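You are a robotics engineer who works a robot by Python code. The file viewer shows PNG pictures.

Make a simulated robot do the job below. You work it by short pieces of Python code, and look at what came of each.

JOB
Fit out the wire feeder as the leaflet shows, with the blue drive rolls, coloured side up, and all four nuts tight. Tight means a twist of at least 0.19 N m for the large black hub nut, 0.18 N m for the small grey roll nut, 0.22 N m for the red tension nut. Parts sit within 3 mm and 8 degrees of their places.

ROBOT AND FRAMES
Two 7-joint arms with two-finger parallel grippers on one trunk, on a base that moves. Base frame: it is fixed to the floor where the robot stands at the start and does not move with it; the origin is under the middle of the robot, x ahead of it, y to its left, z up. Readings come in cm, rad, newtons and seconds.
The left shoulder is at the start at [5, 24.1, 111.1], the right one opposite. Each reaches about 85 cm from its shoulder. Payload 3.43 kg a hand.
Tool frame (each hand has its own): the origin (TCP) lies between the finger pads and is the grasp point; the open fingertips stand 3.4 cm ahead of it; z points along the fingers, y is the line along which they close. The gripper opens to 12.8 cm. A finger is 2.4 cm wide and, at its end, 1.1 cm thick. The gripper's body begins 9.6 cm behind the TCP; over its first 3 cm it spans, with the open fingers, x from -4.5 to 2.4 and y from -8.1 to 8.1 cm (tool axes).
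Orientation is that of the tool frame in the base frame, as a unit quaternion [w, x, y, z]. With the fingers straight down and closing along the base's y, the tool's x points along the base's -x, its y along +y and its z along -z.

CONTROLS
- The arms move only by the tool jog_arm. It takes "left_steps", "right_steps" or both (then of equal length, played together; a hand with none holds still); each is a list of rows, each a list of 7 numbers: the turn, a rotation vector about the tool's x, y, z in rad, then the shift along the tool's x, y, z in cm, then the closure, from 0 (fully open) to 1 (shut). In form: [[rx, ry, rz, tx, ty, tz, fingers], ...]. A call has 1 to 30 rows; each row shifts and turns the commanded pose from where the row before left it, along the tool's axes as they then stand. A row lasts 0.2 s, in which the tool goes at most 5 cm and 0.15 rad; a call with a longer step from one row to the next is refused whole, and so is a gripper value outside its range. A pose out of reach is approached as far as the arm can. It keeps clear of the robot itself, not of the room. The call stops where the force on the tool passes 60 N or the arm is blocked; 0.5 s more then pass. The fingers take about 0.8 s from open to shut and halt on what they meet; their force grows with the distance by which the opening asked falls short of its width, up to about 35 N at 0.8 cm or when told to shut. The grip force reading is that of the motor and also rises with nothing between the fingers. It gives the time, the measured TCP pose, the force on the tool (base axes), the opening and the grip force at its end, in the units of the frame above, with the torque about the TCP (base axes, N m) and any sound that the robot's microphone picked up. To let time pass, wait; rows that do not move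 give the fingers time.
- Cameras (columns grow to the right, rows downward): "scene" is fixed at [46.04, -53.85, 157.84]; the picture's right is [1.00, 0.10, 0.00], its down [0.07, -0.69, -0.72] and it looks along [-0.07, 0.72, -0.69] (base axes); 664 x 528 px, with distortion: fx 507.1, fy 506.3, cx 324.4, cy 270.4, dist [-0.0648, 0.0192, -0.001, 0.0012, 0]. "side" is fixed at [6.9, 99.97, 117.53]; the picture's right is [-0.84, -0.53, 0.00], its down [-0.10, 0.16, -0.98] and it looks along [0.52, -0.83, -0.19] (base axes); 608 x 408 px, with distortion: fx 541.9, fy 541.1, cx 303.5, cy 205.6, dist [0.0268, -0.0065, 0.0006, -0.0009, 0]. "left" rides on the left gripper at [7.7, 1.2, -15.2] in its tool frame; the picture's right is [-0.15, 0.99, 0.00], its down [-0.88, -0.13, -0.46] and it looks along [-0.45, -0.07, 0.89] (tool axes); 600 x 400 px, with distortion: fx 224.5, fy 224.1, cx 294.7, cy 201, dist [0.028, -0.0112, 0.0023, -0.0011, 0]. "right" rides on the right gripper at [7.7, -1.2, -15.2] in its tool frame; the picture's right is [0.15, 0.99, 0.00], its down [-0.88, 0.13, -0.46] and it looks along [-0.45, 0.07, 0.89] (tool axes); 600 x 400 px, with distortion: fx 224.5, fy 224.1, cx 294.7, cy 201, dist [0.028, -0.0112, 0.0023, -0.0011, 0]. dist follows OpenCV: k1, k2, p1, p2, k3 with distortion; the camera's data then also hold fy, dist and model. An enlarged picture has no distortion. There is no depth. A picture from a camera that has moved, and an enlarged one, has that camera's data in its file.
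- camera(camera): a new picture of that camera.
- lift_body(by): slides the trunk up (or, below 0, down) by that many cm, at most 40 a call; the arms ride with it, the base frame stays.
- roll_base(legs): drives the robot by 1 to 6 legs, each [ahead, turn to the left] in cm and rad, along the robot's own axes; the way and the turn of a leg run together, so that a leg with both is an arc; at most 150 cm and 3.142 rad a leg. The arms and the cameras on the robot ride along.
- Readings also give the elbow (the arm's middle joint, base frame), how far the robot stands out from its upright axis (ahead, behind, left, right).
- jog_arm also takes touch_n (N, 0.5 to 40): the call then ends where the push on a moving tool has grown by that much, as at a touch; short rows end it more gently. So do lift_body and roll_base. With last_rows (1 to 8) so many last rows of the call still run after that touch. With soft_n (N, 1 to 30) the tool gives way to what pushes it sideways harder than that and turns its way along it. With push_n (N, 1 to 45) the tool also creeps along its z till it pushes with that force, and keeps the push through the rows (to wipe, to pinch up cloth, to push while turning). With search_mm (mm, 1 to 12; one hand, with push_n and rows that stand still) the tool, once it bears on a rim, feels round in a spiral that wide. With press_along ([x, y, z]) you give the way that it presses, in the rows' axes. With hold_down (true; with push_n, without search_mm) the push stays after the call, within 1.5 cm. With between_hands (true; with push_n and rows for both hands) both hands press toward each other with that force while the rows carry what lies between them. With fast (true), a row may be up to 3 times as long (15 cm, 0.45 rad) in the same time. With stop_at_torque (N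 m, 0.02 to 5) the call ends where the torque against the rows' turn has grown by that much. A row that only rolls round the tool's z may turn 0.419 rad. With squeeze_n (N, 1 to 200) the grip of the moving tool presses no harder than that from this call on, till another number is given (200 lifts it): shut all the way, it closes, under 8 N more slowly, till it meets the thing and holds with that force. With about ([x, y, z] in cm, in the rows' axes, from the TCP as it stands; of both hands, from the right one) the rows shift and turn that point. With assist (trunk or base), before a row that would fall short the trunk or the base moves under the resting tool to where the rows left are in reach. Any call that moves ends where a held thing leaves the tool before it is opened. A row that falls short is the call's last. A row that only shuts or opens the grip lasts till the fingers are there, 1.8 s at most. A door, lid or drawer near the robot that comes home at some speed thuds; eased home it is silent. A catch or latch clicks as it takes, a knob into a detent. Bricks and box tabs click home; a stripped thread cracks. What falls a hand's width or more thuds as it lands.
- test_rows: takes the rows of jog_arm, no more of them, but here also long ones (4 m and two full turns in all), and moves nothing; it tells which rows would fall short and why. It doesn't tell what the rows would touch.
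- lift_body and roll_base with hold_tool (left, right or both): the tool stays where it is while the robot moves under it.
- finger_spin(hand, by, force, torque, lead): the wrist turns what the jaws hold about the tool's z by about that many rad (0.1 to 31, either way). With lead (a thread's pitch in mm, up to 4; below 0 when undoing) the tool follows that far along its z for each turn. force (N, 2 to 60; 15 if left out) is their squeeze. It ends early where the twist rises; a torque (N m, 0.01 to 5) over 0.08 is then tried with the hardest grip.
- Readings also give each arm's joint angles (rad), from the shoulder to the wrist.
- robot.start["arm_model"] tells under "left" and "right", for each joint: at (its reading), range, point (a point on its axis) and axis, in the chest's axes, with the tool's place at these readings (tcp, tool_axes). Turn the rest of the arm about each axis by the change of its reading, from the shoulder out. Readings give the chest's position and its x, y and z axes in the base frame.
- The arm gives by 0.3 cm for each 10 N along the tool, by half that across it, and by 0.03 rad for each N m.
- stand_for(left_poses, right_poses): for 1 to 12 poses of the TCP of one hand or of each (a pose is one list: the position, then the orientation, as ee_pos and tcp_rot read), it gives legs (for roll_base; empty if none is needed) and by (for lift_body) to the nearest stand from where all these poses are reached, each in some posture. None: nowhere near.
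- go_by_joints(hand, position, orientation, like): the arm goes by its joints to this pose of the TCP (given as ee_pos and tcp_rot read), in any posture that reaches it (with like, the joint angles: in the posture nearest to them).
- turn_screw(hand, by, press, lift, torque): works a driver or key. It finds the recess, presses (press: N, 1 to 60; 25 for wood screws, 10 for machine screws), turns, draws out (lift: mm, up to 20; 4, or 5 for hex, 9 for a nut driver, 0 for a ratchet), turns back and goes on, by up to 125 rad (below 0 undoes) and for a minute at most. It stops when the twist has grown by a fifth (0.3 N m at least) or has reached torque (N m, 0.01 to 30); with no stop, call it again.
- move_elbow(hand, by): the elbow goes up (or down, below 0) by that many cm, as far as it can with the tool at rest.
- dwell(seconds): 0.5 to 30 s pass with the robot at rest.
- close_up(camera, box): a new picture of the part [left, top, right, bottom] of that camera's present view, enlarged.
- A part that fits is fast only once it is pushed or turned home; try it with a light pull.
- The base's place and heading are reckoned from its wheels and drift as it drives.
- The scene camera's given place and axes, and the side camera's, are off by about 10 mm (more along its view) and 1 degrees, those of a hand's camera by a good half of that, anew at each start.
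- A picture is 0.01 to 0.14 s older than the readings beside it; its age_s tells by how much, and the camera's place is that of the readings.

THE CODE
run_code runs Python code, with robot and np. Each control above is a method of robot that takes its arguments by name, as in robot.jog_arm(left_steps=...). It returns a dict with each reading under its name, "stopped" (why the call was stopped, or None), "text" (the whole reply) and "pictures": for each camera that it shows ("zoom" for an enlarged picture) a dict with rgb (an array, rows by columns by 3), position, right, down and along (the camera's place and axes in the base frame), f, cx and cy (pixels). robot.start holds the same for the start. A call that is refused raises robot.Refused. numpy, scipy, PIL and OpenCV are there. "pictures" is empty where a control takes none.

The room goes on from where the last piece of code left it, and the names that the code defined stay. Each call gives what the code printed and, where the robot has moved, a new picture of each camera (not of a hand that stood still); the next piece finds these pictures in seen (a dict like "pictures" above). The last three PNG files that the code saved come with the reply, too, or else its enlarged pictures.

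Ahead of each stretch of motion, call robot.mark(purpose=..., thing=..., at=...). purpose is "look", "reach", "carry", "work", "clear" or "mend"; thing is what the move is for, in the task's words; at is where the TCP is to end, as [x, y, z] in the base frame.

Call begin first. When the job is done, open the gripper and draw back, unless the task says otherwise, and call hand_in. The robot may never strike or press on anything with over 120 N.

Request:
begin()

```text
The code runs in /workdir/runs/start0.
clock: 0.0
left_ee_pos: [28.04, 12.14, 111.36]
left_tcp_rot: [0.0, 0.0, 1.0, 0.0]
left_force: [-0.2, 0.4, -0.8]
left_wrist_torque: [0.02, -0.02, -0.04]
left_gripper_width: 12.79
left_finger_force: 0.1
left_joint angles: [2.065, 0.607, -1.225, 2.046, -0.888, 1.888, -1.515]
left_elbow: [27.99, 40.26, 124.41]
right_ee_pos: [27.94, -12.13, 109.0]
right_tcp_rot: [0.0, 0.0, 1.0, 0.0]
right_force: [-0.4, 0.4, 0.2]
right_wrist_torque: [-0.01, -0.03, -0.02]
right_gripper_width: 12.79
right_finger_force: 0.0
right_joint angles: [1.817, 0.543, -1.014, 2.107, -0.99, 2.011, -1.382]
right_elbow: [31.47, -38.34, 118.68]
trunk travel left (down, up): [-28.3, 11.9]
robot x, y, heading: [0.55, 0.38, -0.004]
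stands out: [37.9, 28.0, 46.9, 45.6]
chest position: [0.1, -0.02, 111.12]
chest axes: [[1.0, 0.0, 0.0], [0.0, 1.0, 0.0], [0.0, 0.0, 1.0]]
at 0 s; pictures: scene, right, left, side
```

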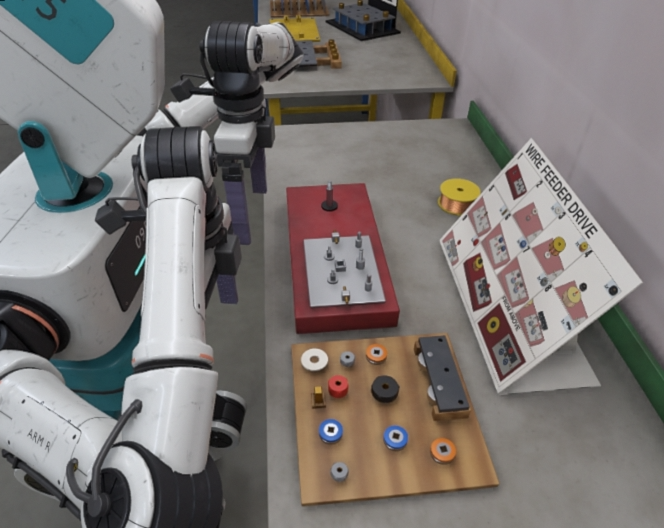

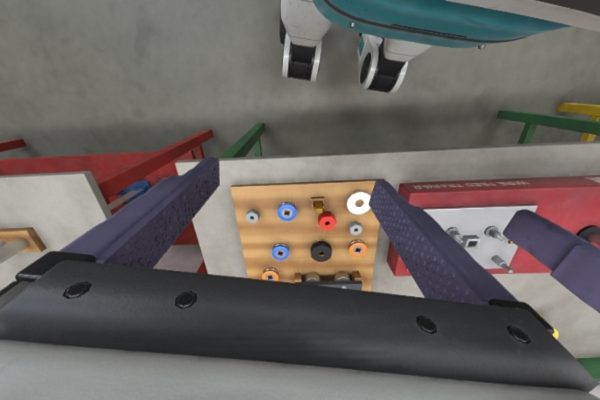

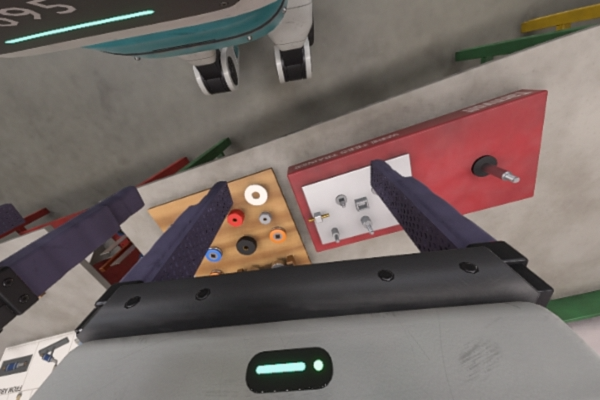

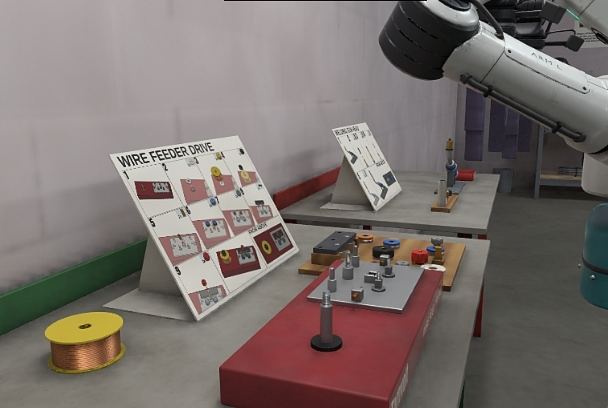

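```python
from PIL import Image
import cv2
def save(p,name):
    Image.fromarray(np.asarray(p['rgb']).astype(np.uint8)).save(name)
def cu(cam,box,name=None):
    r=robot.close_up(camera=cam,box=box)
    p=r['pictures']['zoom']
    if name: save(p,name)
    return p
a=cu('scene',[430,130,650,400],'a.png')
b=cu('side',[100,125,310,325],'b.png')
print(a['rgb'].shape,{k:v for k,v in a.items() if k!='rgb'})
print(robot.start.keys())
print({k:v for k,v in robot.start['pictures']['right'].items() if k!='rgb'})
```

```text
(524, 664, 3) {'position': array([ 46.04, -53.85, 157.84]), 'right': array([0.9955, 0.0951, 0.    ]), 'down': array([ 0.0655, -0.6858, -0.7248]), 'along': array([-0.0689,  0.7215, -0.6889]), 'f': 955.8, 'cx': -8.1, 'cy': 271.6, 'age_s': 0.054}
dict_keys(['stopped', 'text', 'clock', 'left_ee_pos', 'left_tcp_rot', 'left_force', 'left_wrist_torque', 'left_gripper_width', 'left_finger_force', 'left_joint angles', 'left_elbow', 'right_ee_pos', 'right_tcp_rot', 'right_force', 'right_wrist_torque', 'right_gripper_width', 'right_finger_force', 'right_joint angles', 'right_elbow', 'trunk travel left (down, up)', 'robot x, y, heading', 'stands out', 'chest position', 'chest axes', 'pictures', 'arm_model'])
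{'position': array([ 20.14, -13.43, 124.15]), 'right': array([-1.466e-01,  9.892e-01, -3.000e-04]), 'down': array([0.8806, 0.1306, 0.4557]), 'along': array([ 0.4508,  0.0666, -0.8902]), 'f': 224.5, 'cx': 294.7, 'cy': 201.0, 'fy': 224.1, 'dist': array([ 0.028 , -0.0112,  0.0023, -0.0011,  0.    ]), 'model': 'radial', 'age_s': 0.026}
at 0 s; pictures: a.png, b.png
```

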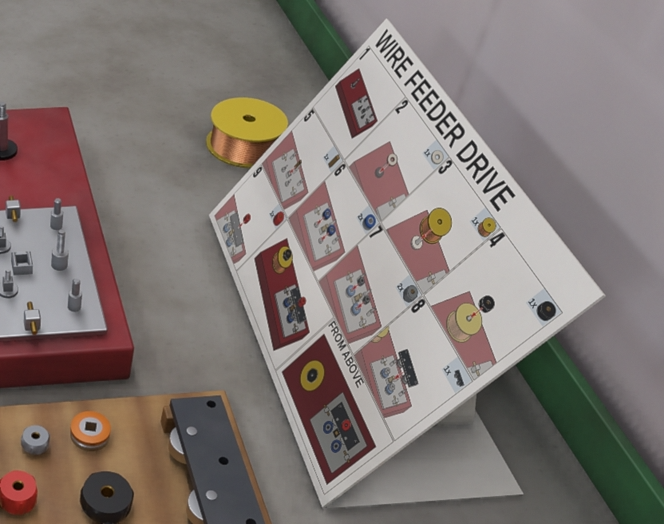

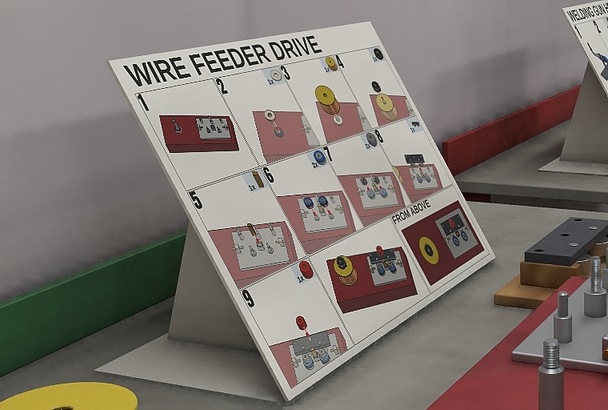

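```python
def ray(p,u,v):
    f=p['f']; fy=p.get('fy',f)
    if 'dist' in p and p['dist'] is not None:
        K=np.array([[f,0,p['cx']],[0,fy,p['cy']],[0,0,1.]])
        x,y=cv2.undistortPoints(np.array([[[u,v]]],float),K,np.array(p['dist'],float))[0,0]
    else:
        x=(u-p['cx'])/f; y=(v-p['cy'])/fy
    d=np.array(p['right'])*x+np.array(p['down'])*y+np.array(p['along'])
    return np.array(p['position'],float),d/np.linalg.norm(d)
def proj(p,P):
    P=np.atleast_2d(np.array(P,float))-np.array(p['position'])
    c=np.stack([P@np.array(p['right']),P@np.array(p['down']),P@np.array(p['along'])],1)
    f=p['f']; fy=p.get('fy',f)
    K=np.array([[f,0,p['cx']],[0,fy,p['cy']],[0,0,1.]])
    d=np.array(p['dist'],float) if p.get('dist') is not None else np.zeros(5)
    return cv2.projectPoints(c,np.zeros(3),np.zeros(3),K,d)[0][:,0]
def onz(p,u,v,z):
    o,d=ray(p,u,v); return o+d*(z-o[2])/d[2]
def tri(rays):
    A=np.zeros((3,3));b=np.zeros(3)
    for o,d in rays:
        M=np.eye(3)-np.outer(d,d);A+=M;b+=M@o
    P=np.linalg.solve(A,b)
    return P,[round(float(np.linalg.norm(np.cross(P-o,d))),2) for o,d in rays]
np.set_printoptions(precision=3,suppress=True,linewidth=150)
cs=[((387,19),(109,62)),((605,295),(371,22)),((325,506),(495,258)),((209,216),(289,401))]
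LC=[]
for s,t in cs:
    P,e=tri([ray(a,*s),ray(b,*t)]);print(P,e);LC.append(P)
# mosaics
def mosaic(cam,src,corn,W=1500,H=1200,nx=4,ny=4):
    # corn in src picture px (pinhole)
    Hm=cv2.getPerspectiveTransform(np.float32([[0,0],[W,0],[W,H],[0,H]]),np.float32(corn))
    full=robot.start['pictures'][cam]
    out=np.zeros((H,W,3),np.uint8)
    for i in range(nx):
        for j in range(ny):
            xs=np.arange(i*W//nx,(i+1)*W//nx);ys=np.arange(j*H//ny,(j+1)*H//ny)
            X,Y=np.meshgrid(xs,ys)
            q=cv2.perspectiveTransform(np.stack([X,Y],-1).astype(np.float32),Hm)
            xn=(q[...,0]-src['cx'])/src['f'];yn=(q[...,1]-src['cy'])/src['f']
            d=xn[...,None]*src['right']+yn[...,None]*src['down']+src['along']
            c=d[[0,0,-1,-1],[0,-1,0,-1]]+src['position']
            uv=proj(full,c)
            box=[int(uv[:,0].min()-4),int(uv[:,1].min()-4),int(uv[:,0].max()+5),int(uv[:,1].max()+5)]
            z=cu(cam,box)
            u=(d@z['right'])/(d@z['along'])*z['f']+z['cx'];v=(d@z['down'])/(d@z['along'])*z['f']+z['cy']
            out[ys[0]:ys[-1]+1,xs[0]:xs[-1]+1]=cv2.remap(z['rgb'].astype(np.uint8),u.astype(np.float32),v.astype(np.float32),cv2.INTER_CUBIC)
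    return out
m1=mosaic('scene',a,[c[0] for c in cs]);Image.fromarray(m1).save('m1.png')
m2=mosaic('side',b,[c[1] for c in cs]);Image.fromarray(m2).save('m2.png')
```

```text
[ 79.562  42.614 107.791] [0.84, 0.84]
[ 87.002   0.776 108.346] [0.83, 0.83]
[72.274 -2.346 82.384] [0.65, 0.65]
[64.788 39.167 81.719] [0.8, 0.8]
at 0 s; pictures: m1.png, m2.png
```

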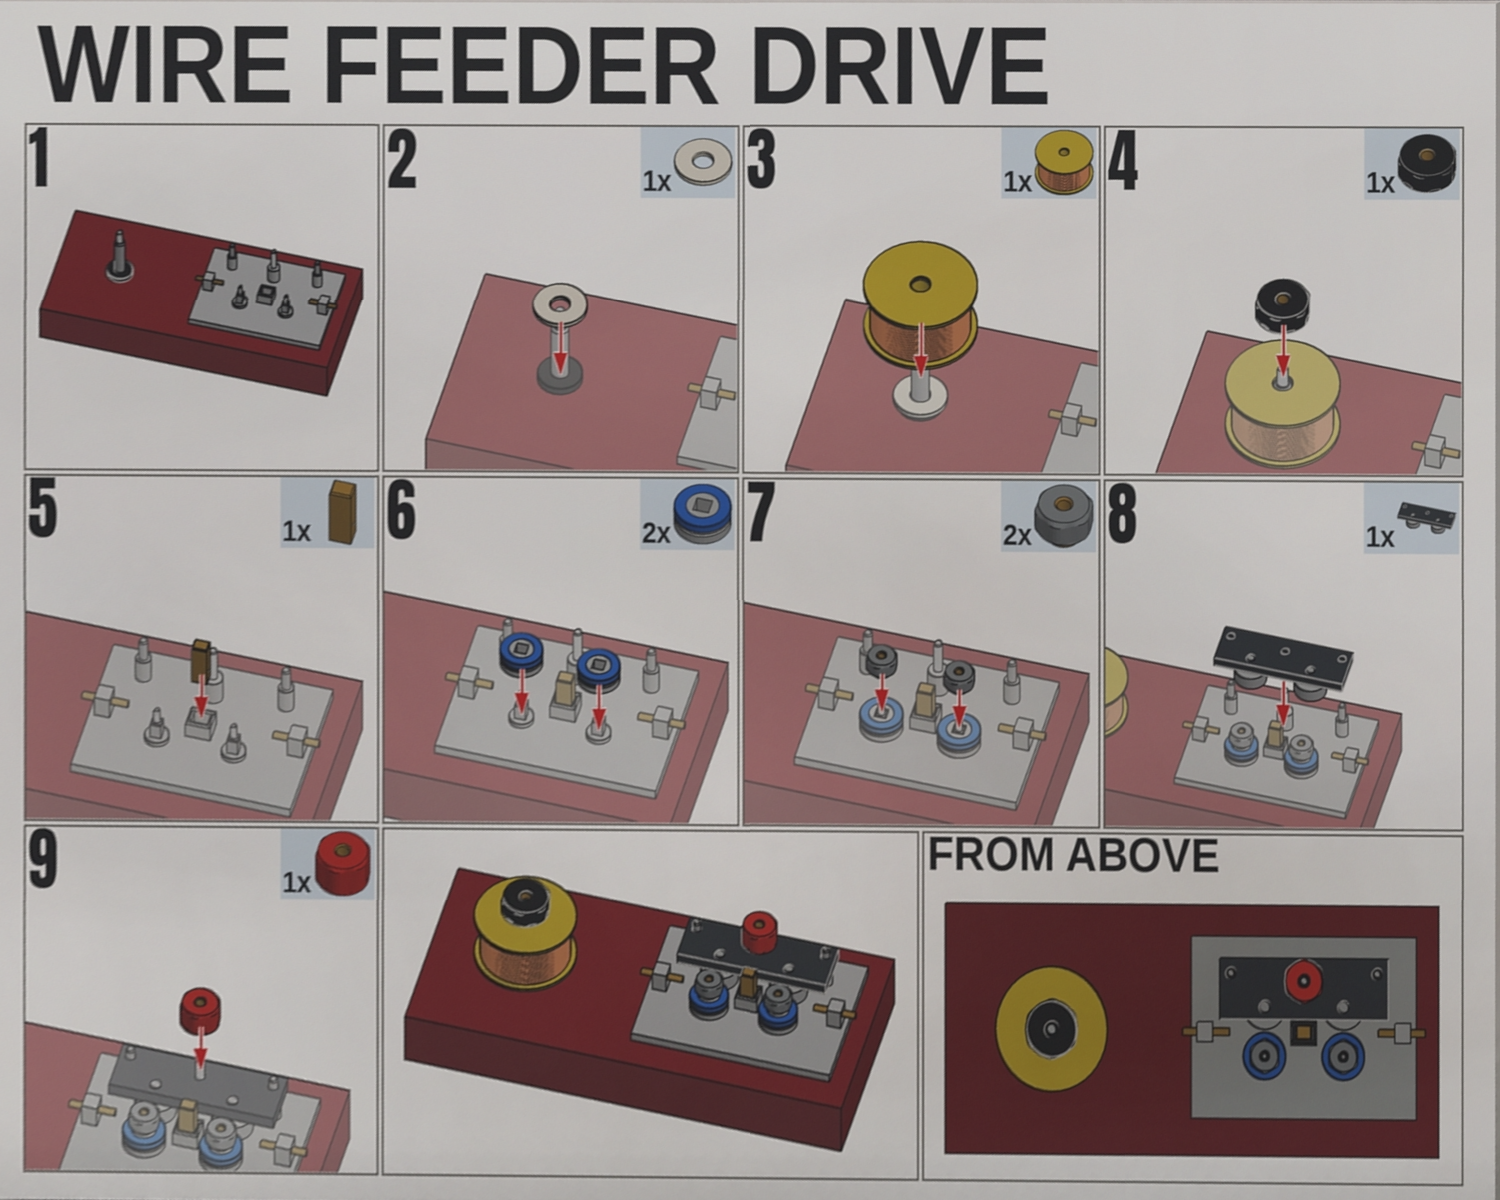

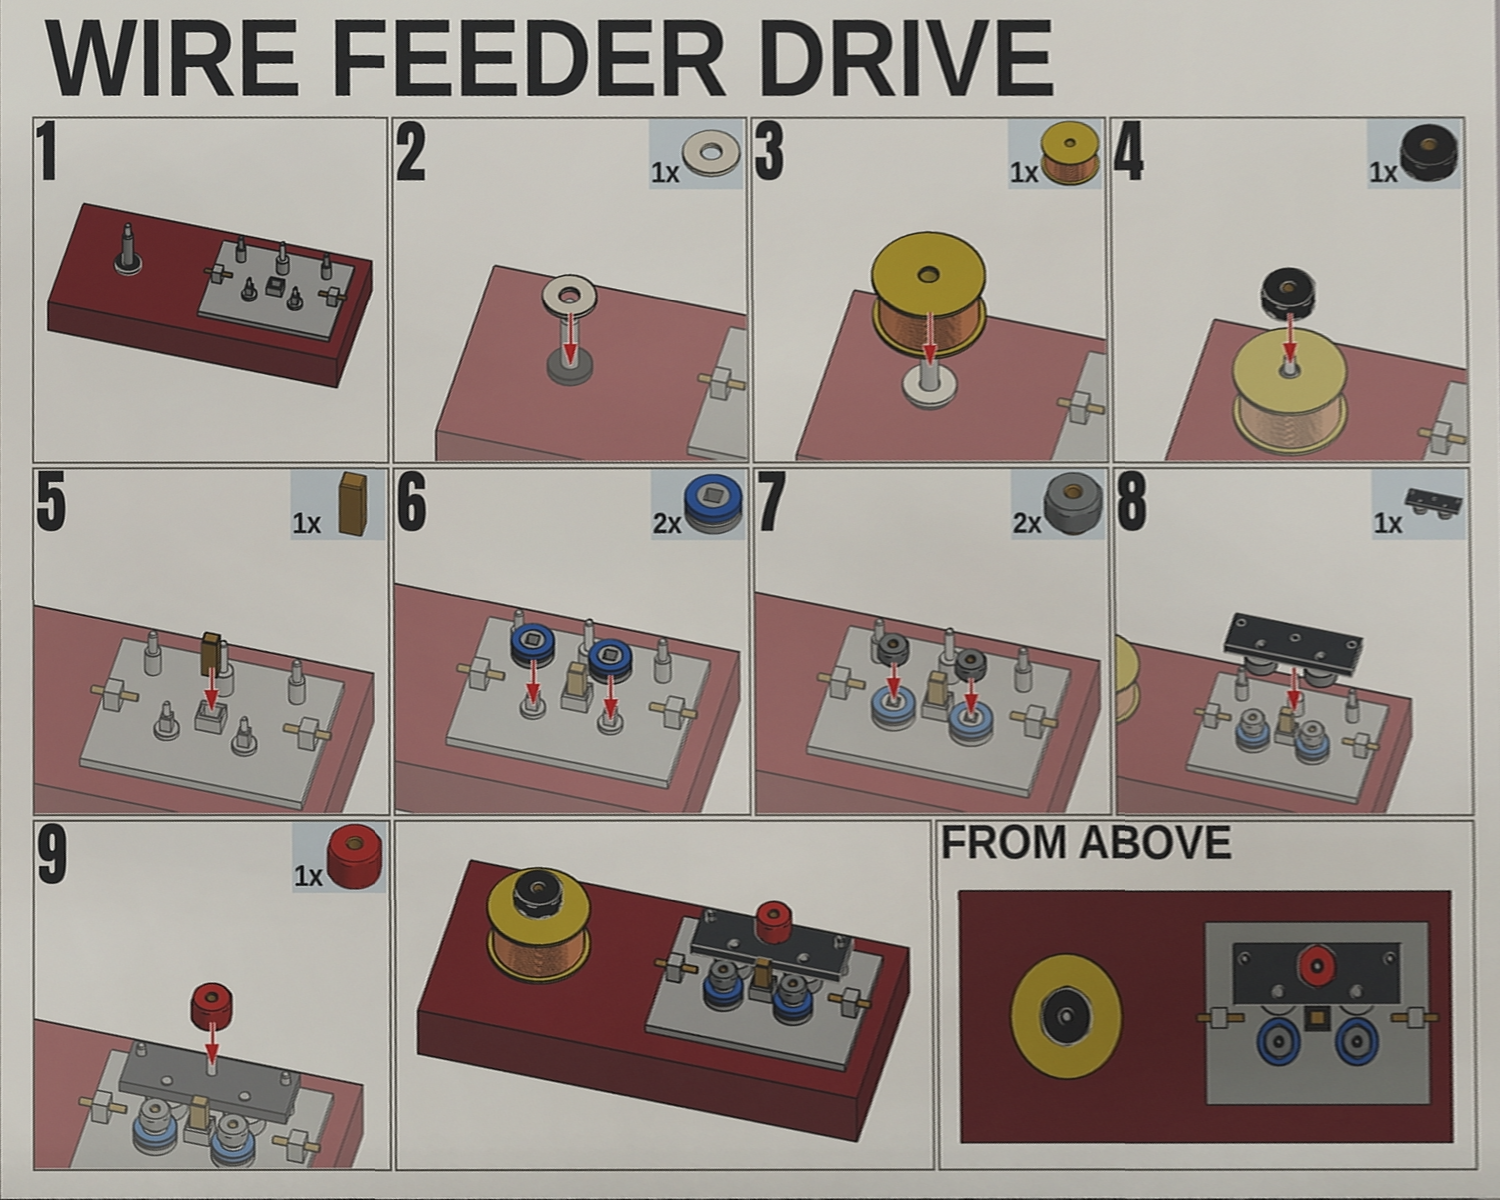

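```python
def big(p,name,s=2):
    im=cv2.resize(np.asarray(p['rgb']).astype(np.uint8),None,fx=s,fy=s,interpolation=cv2.INTER_CUBIC)
    Image.fromarray(im).save(name)
Z={}
Z['s_plate']=cu('scene',[292,226,402,314]);big(Z['s_plate'],'a.png')
Z['s_b1']=cu('scene',[295,332,405,420]);big(Z['s_b1'],'b.png')
Z['s_b2']=cu('scene',[375,332,485,424]);big(Z['s_b2'],'c.png')
```

```text
at 0 s; pictures: a.png, b.png, c.png
```

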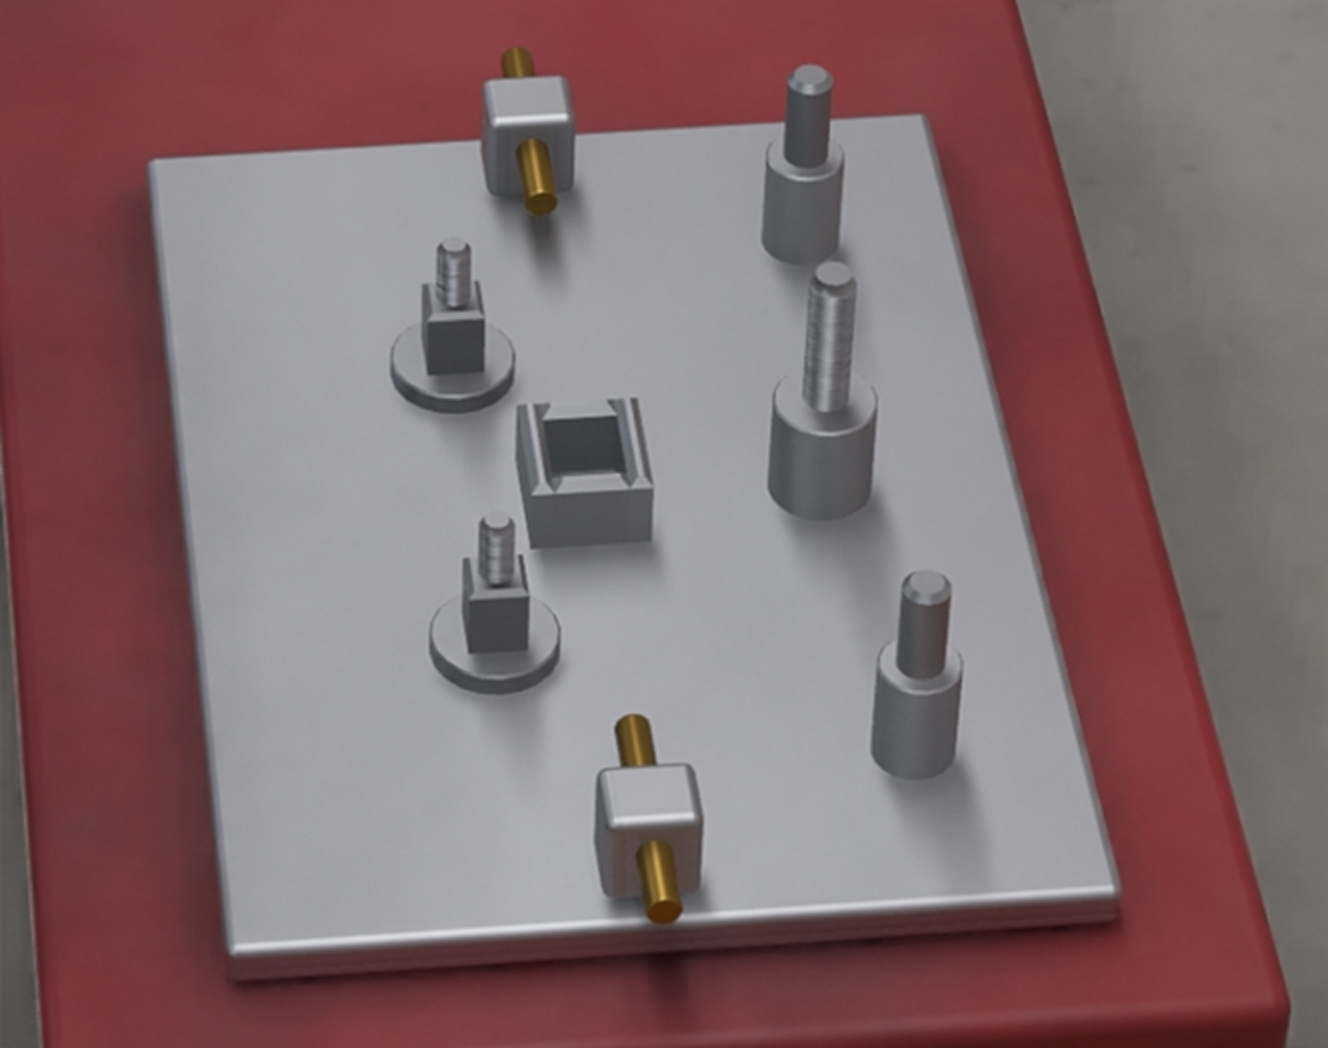

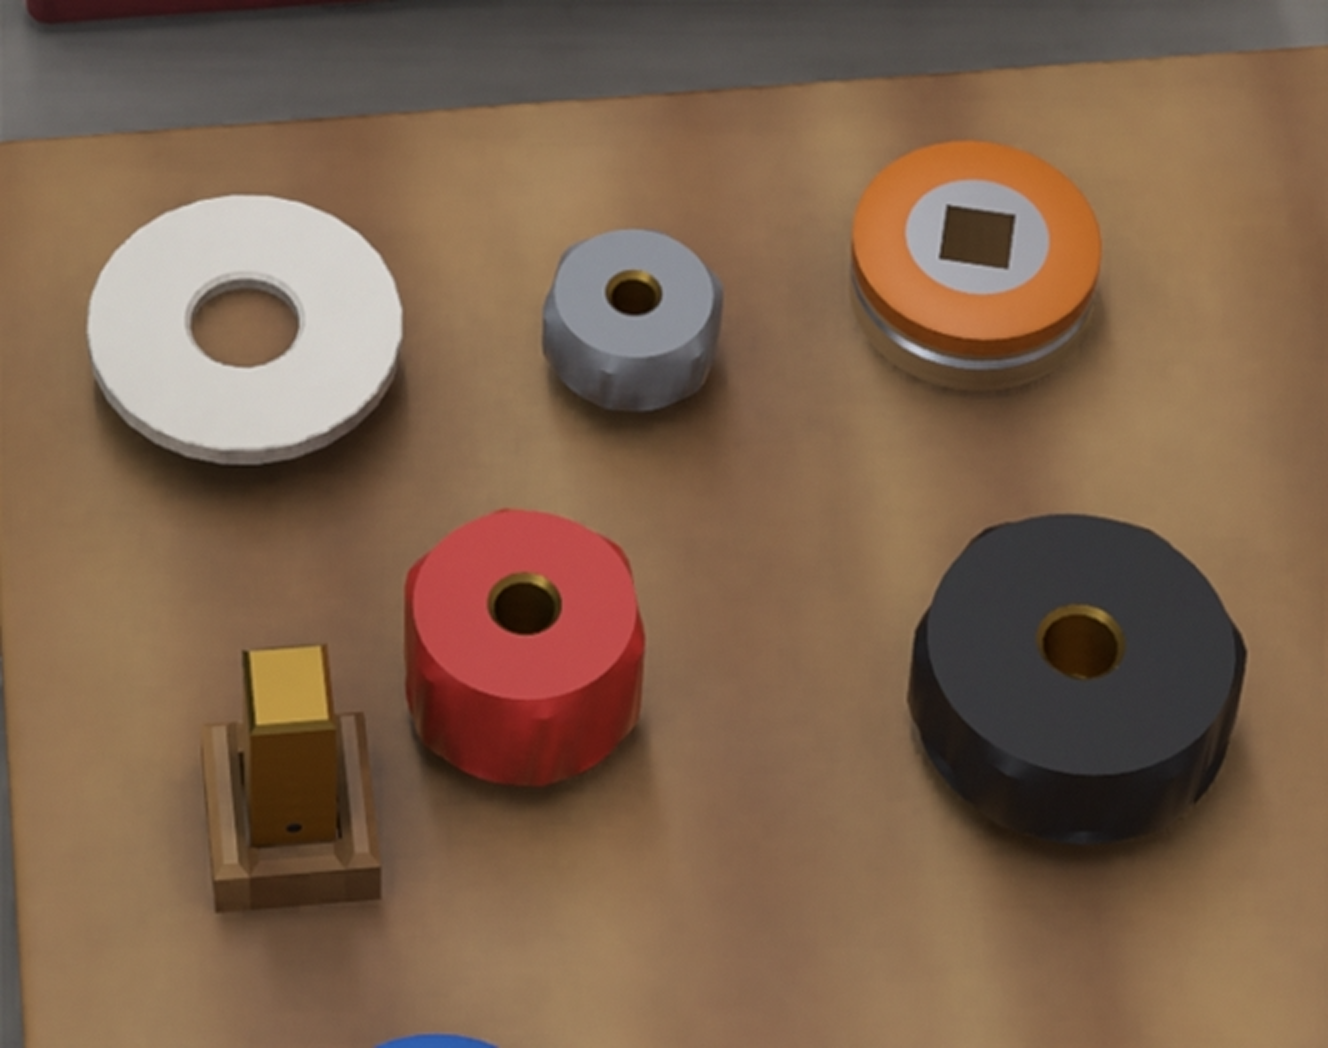

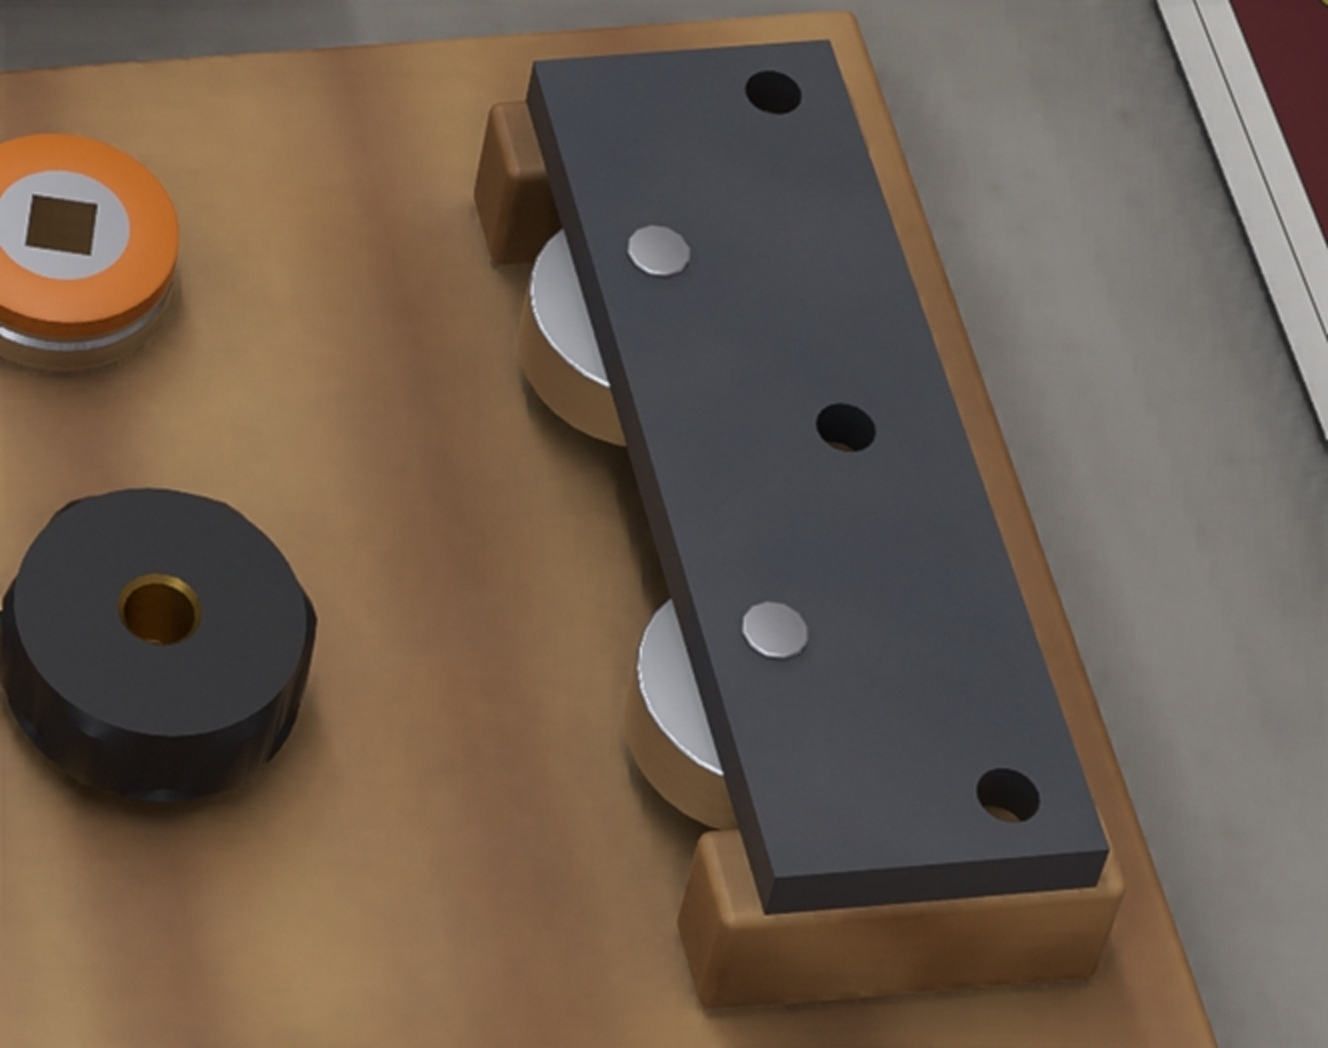

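```python
Z['s_b3']=cu('scene',[305,405,415,493]);big(Z['s_b3'],'a.png')
Z['d_plate']=cu('side',[300,228,440,320]);big(Z['d_plate'],'b.png')
Z['d_board']=cu('side',[350,215,460,285]);big(Z['d_board'],'c.png')
```

```text
at 0 s; pictures: a.png, b.png, c.png
```

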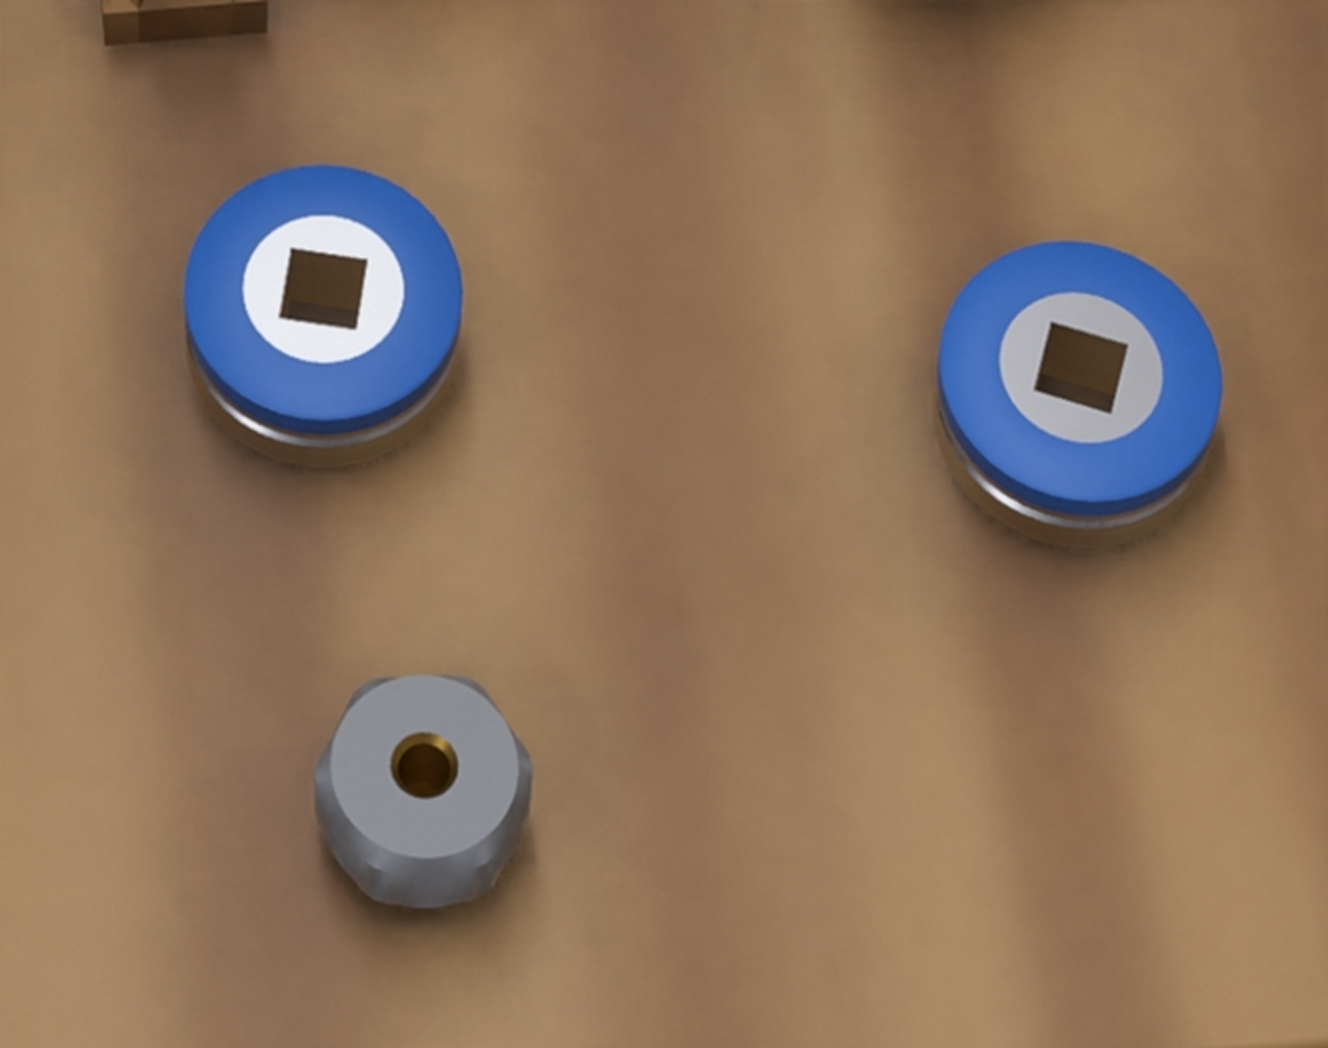

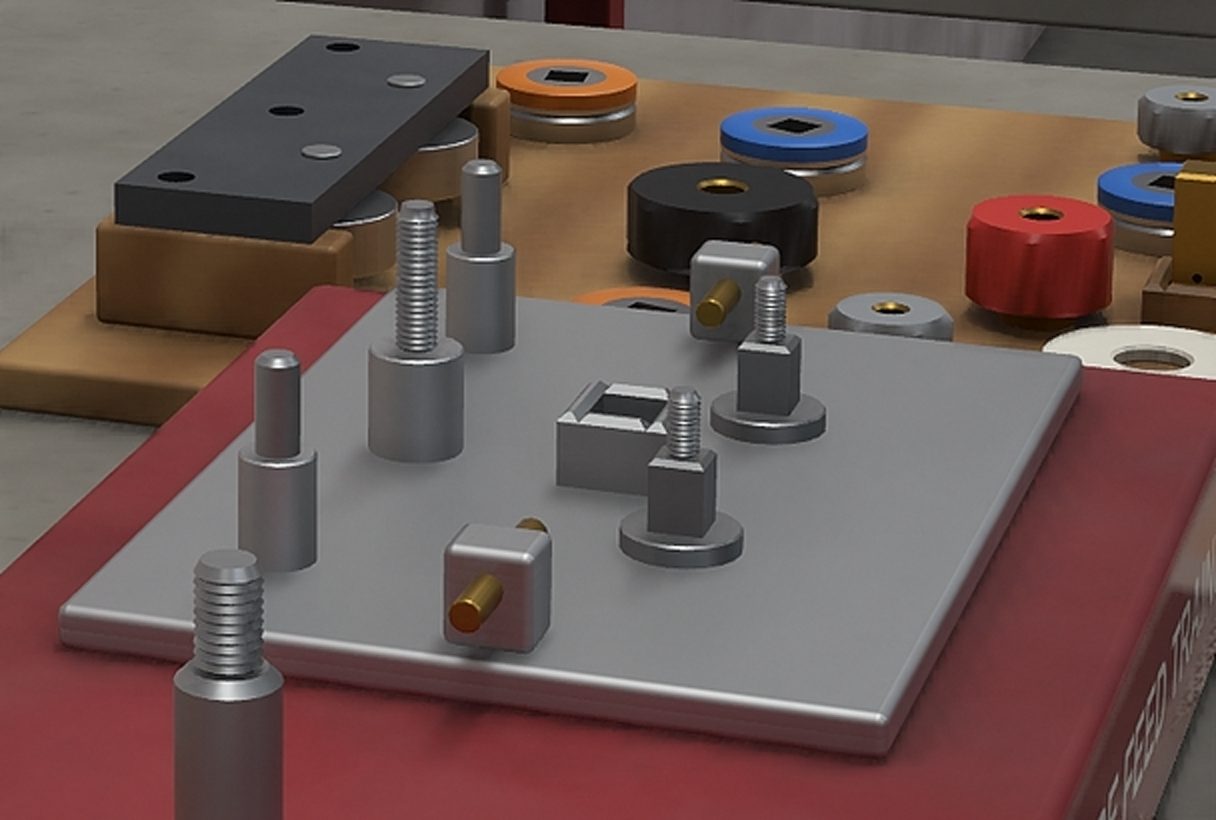

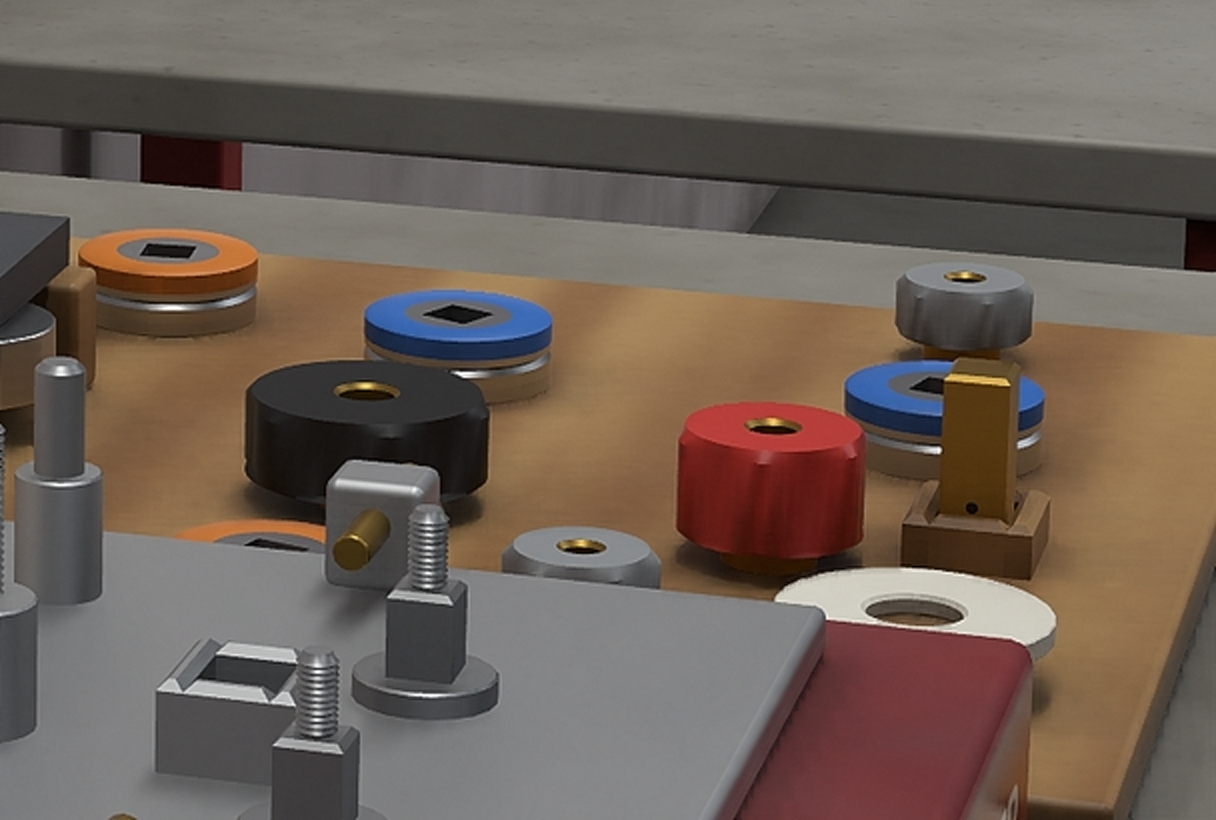

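```python
Z['r_board']=cu('right',[228,178,390,292]);big(Z['r_board'],'a.png')
Z['r_plate']=cu('right',[420,198,535,280]);big(Z['r_plate'],'b.png')
Z['l_plate']=cu('left',[295,165,410,250]);big(Z['l_plate'],'c.png')
```

```text
at 0 s; pictures: a.png, b.png, c.png
```

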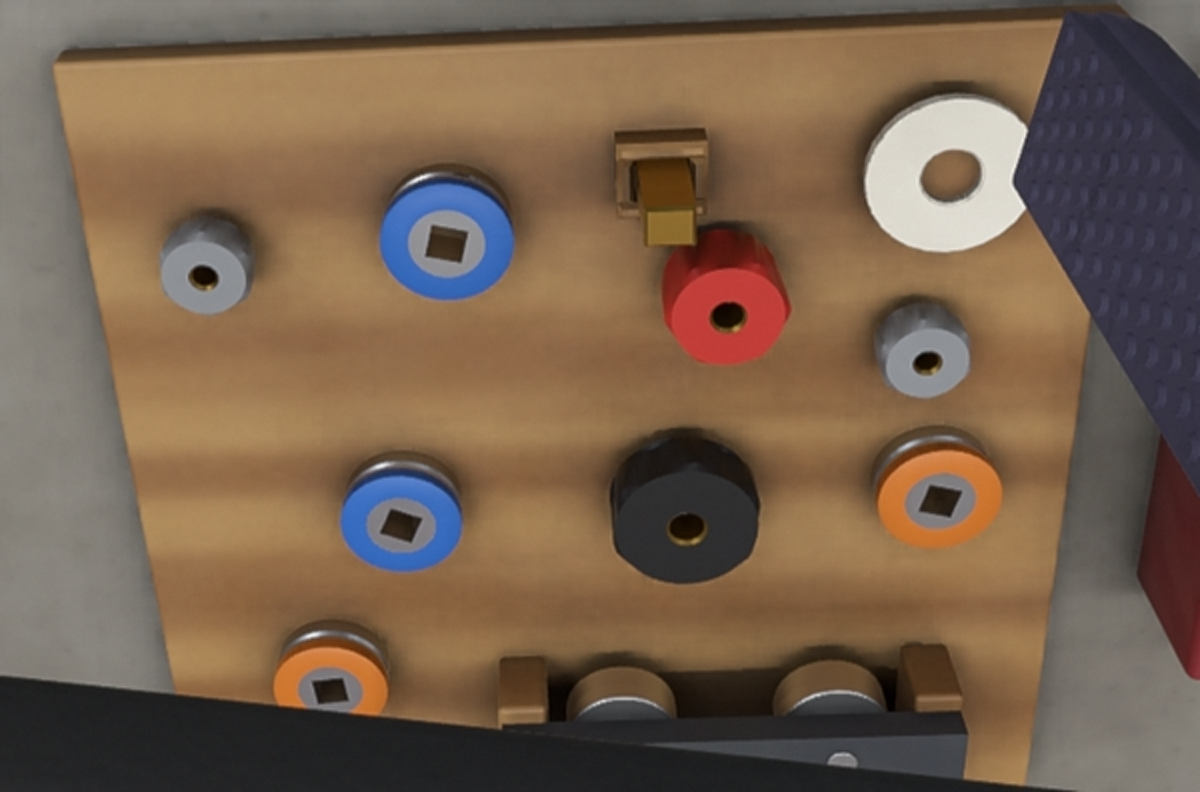

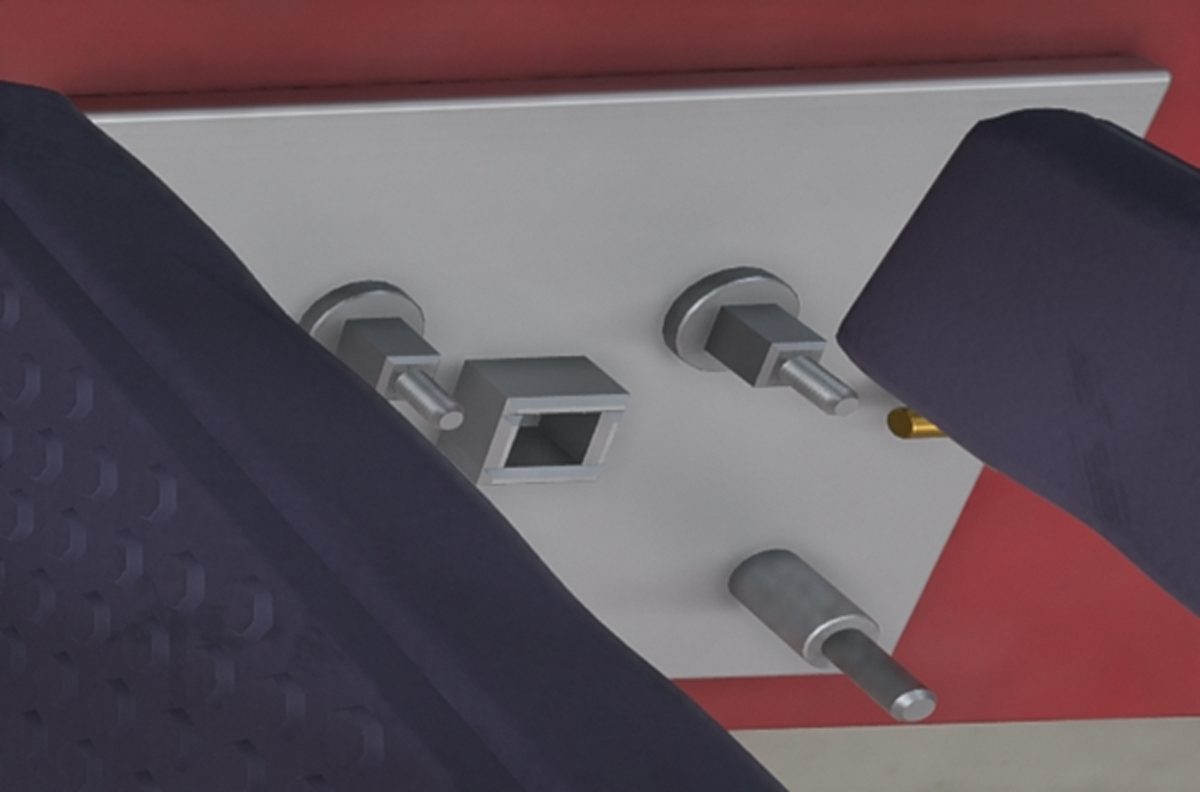

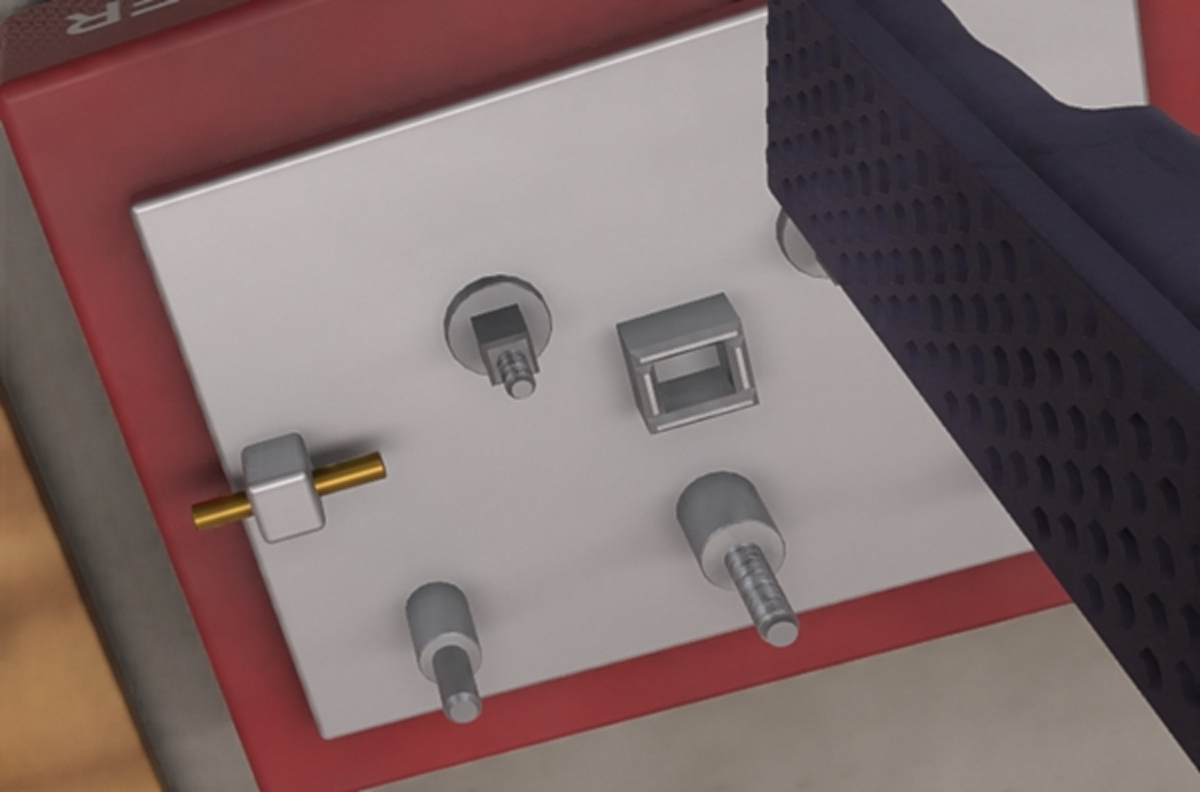

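```python
Z['l_board']=cu('left',[195,165,315,275]);big(Z['l_board'],'a.png')
Z['l_spin']=cu('left',[450,130,550,200]);big(Z['l_spin'],'b.png')
Z['s_spin']=cu('scene',[280,160,390,248]);big(Z['s_spin'],'c.png')
```

```text
at 0 s; pictures: a.png, b.png, c.png
```

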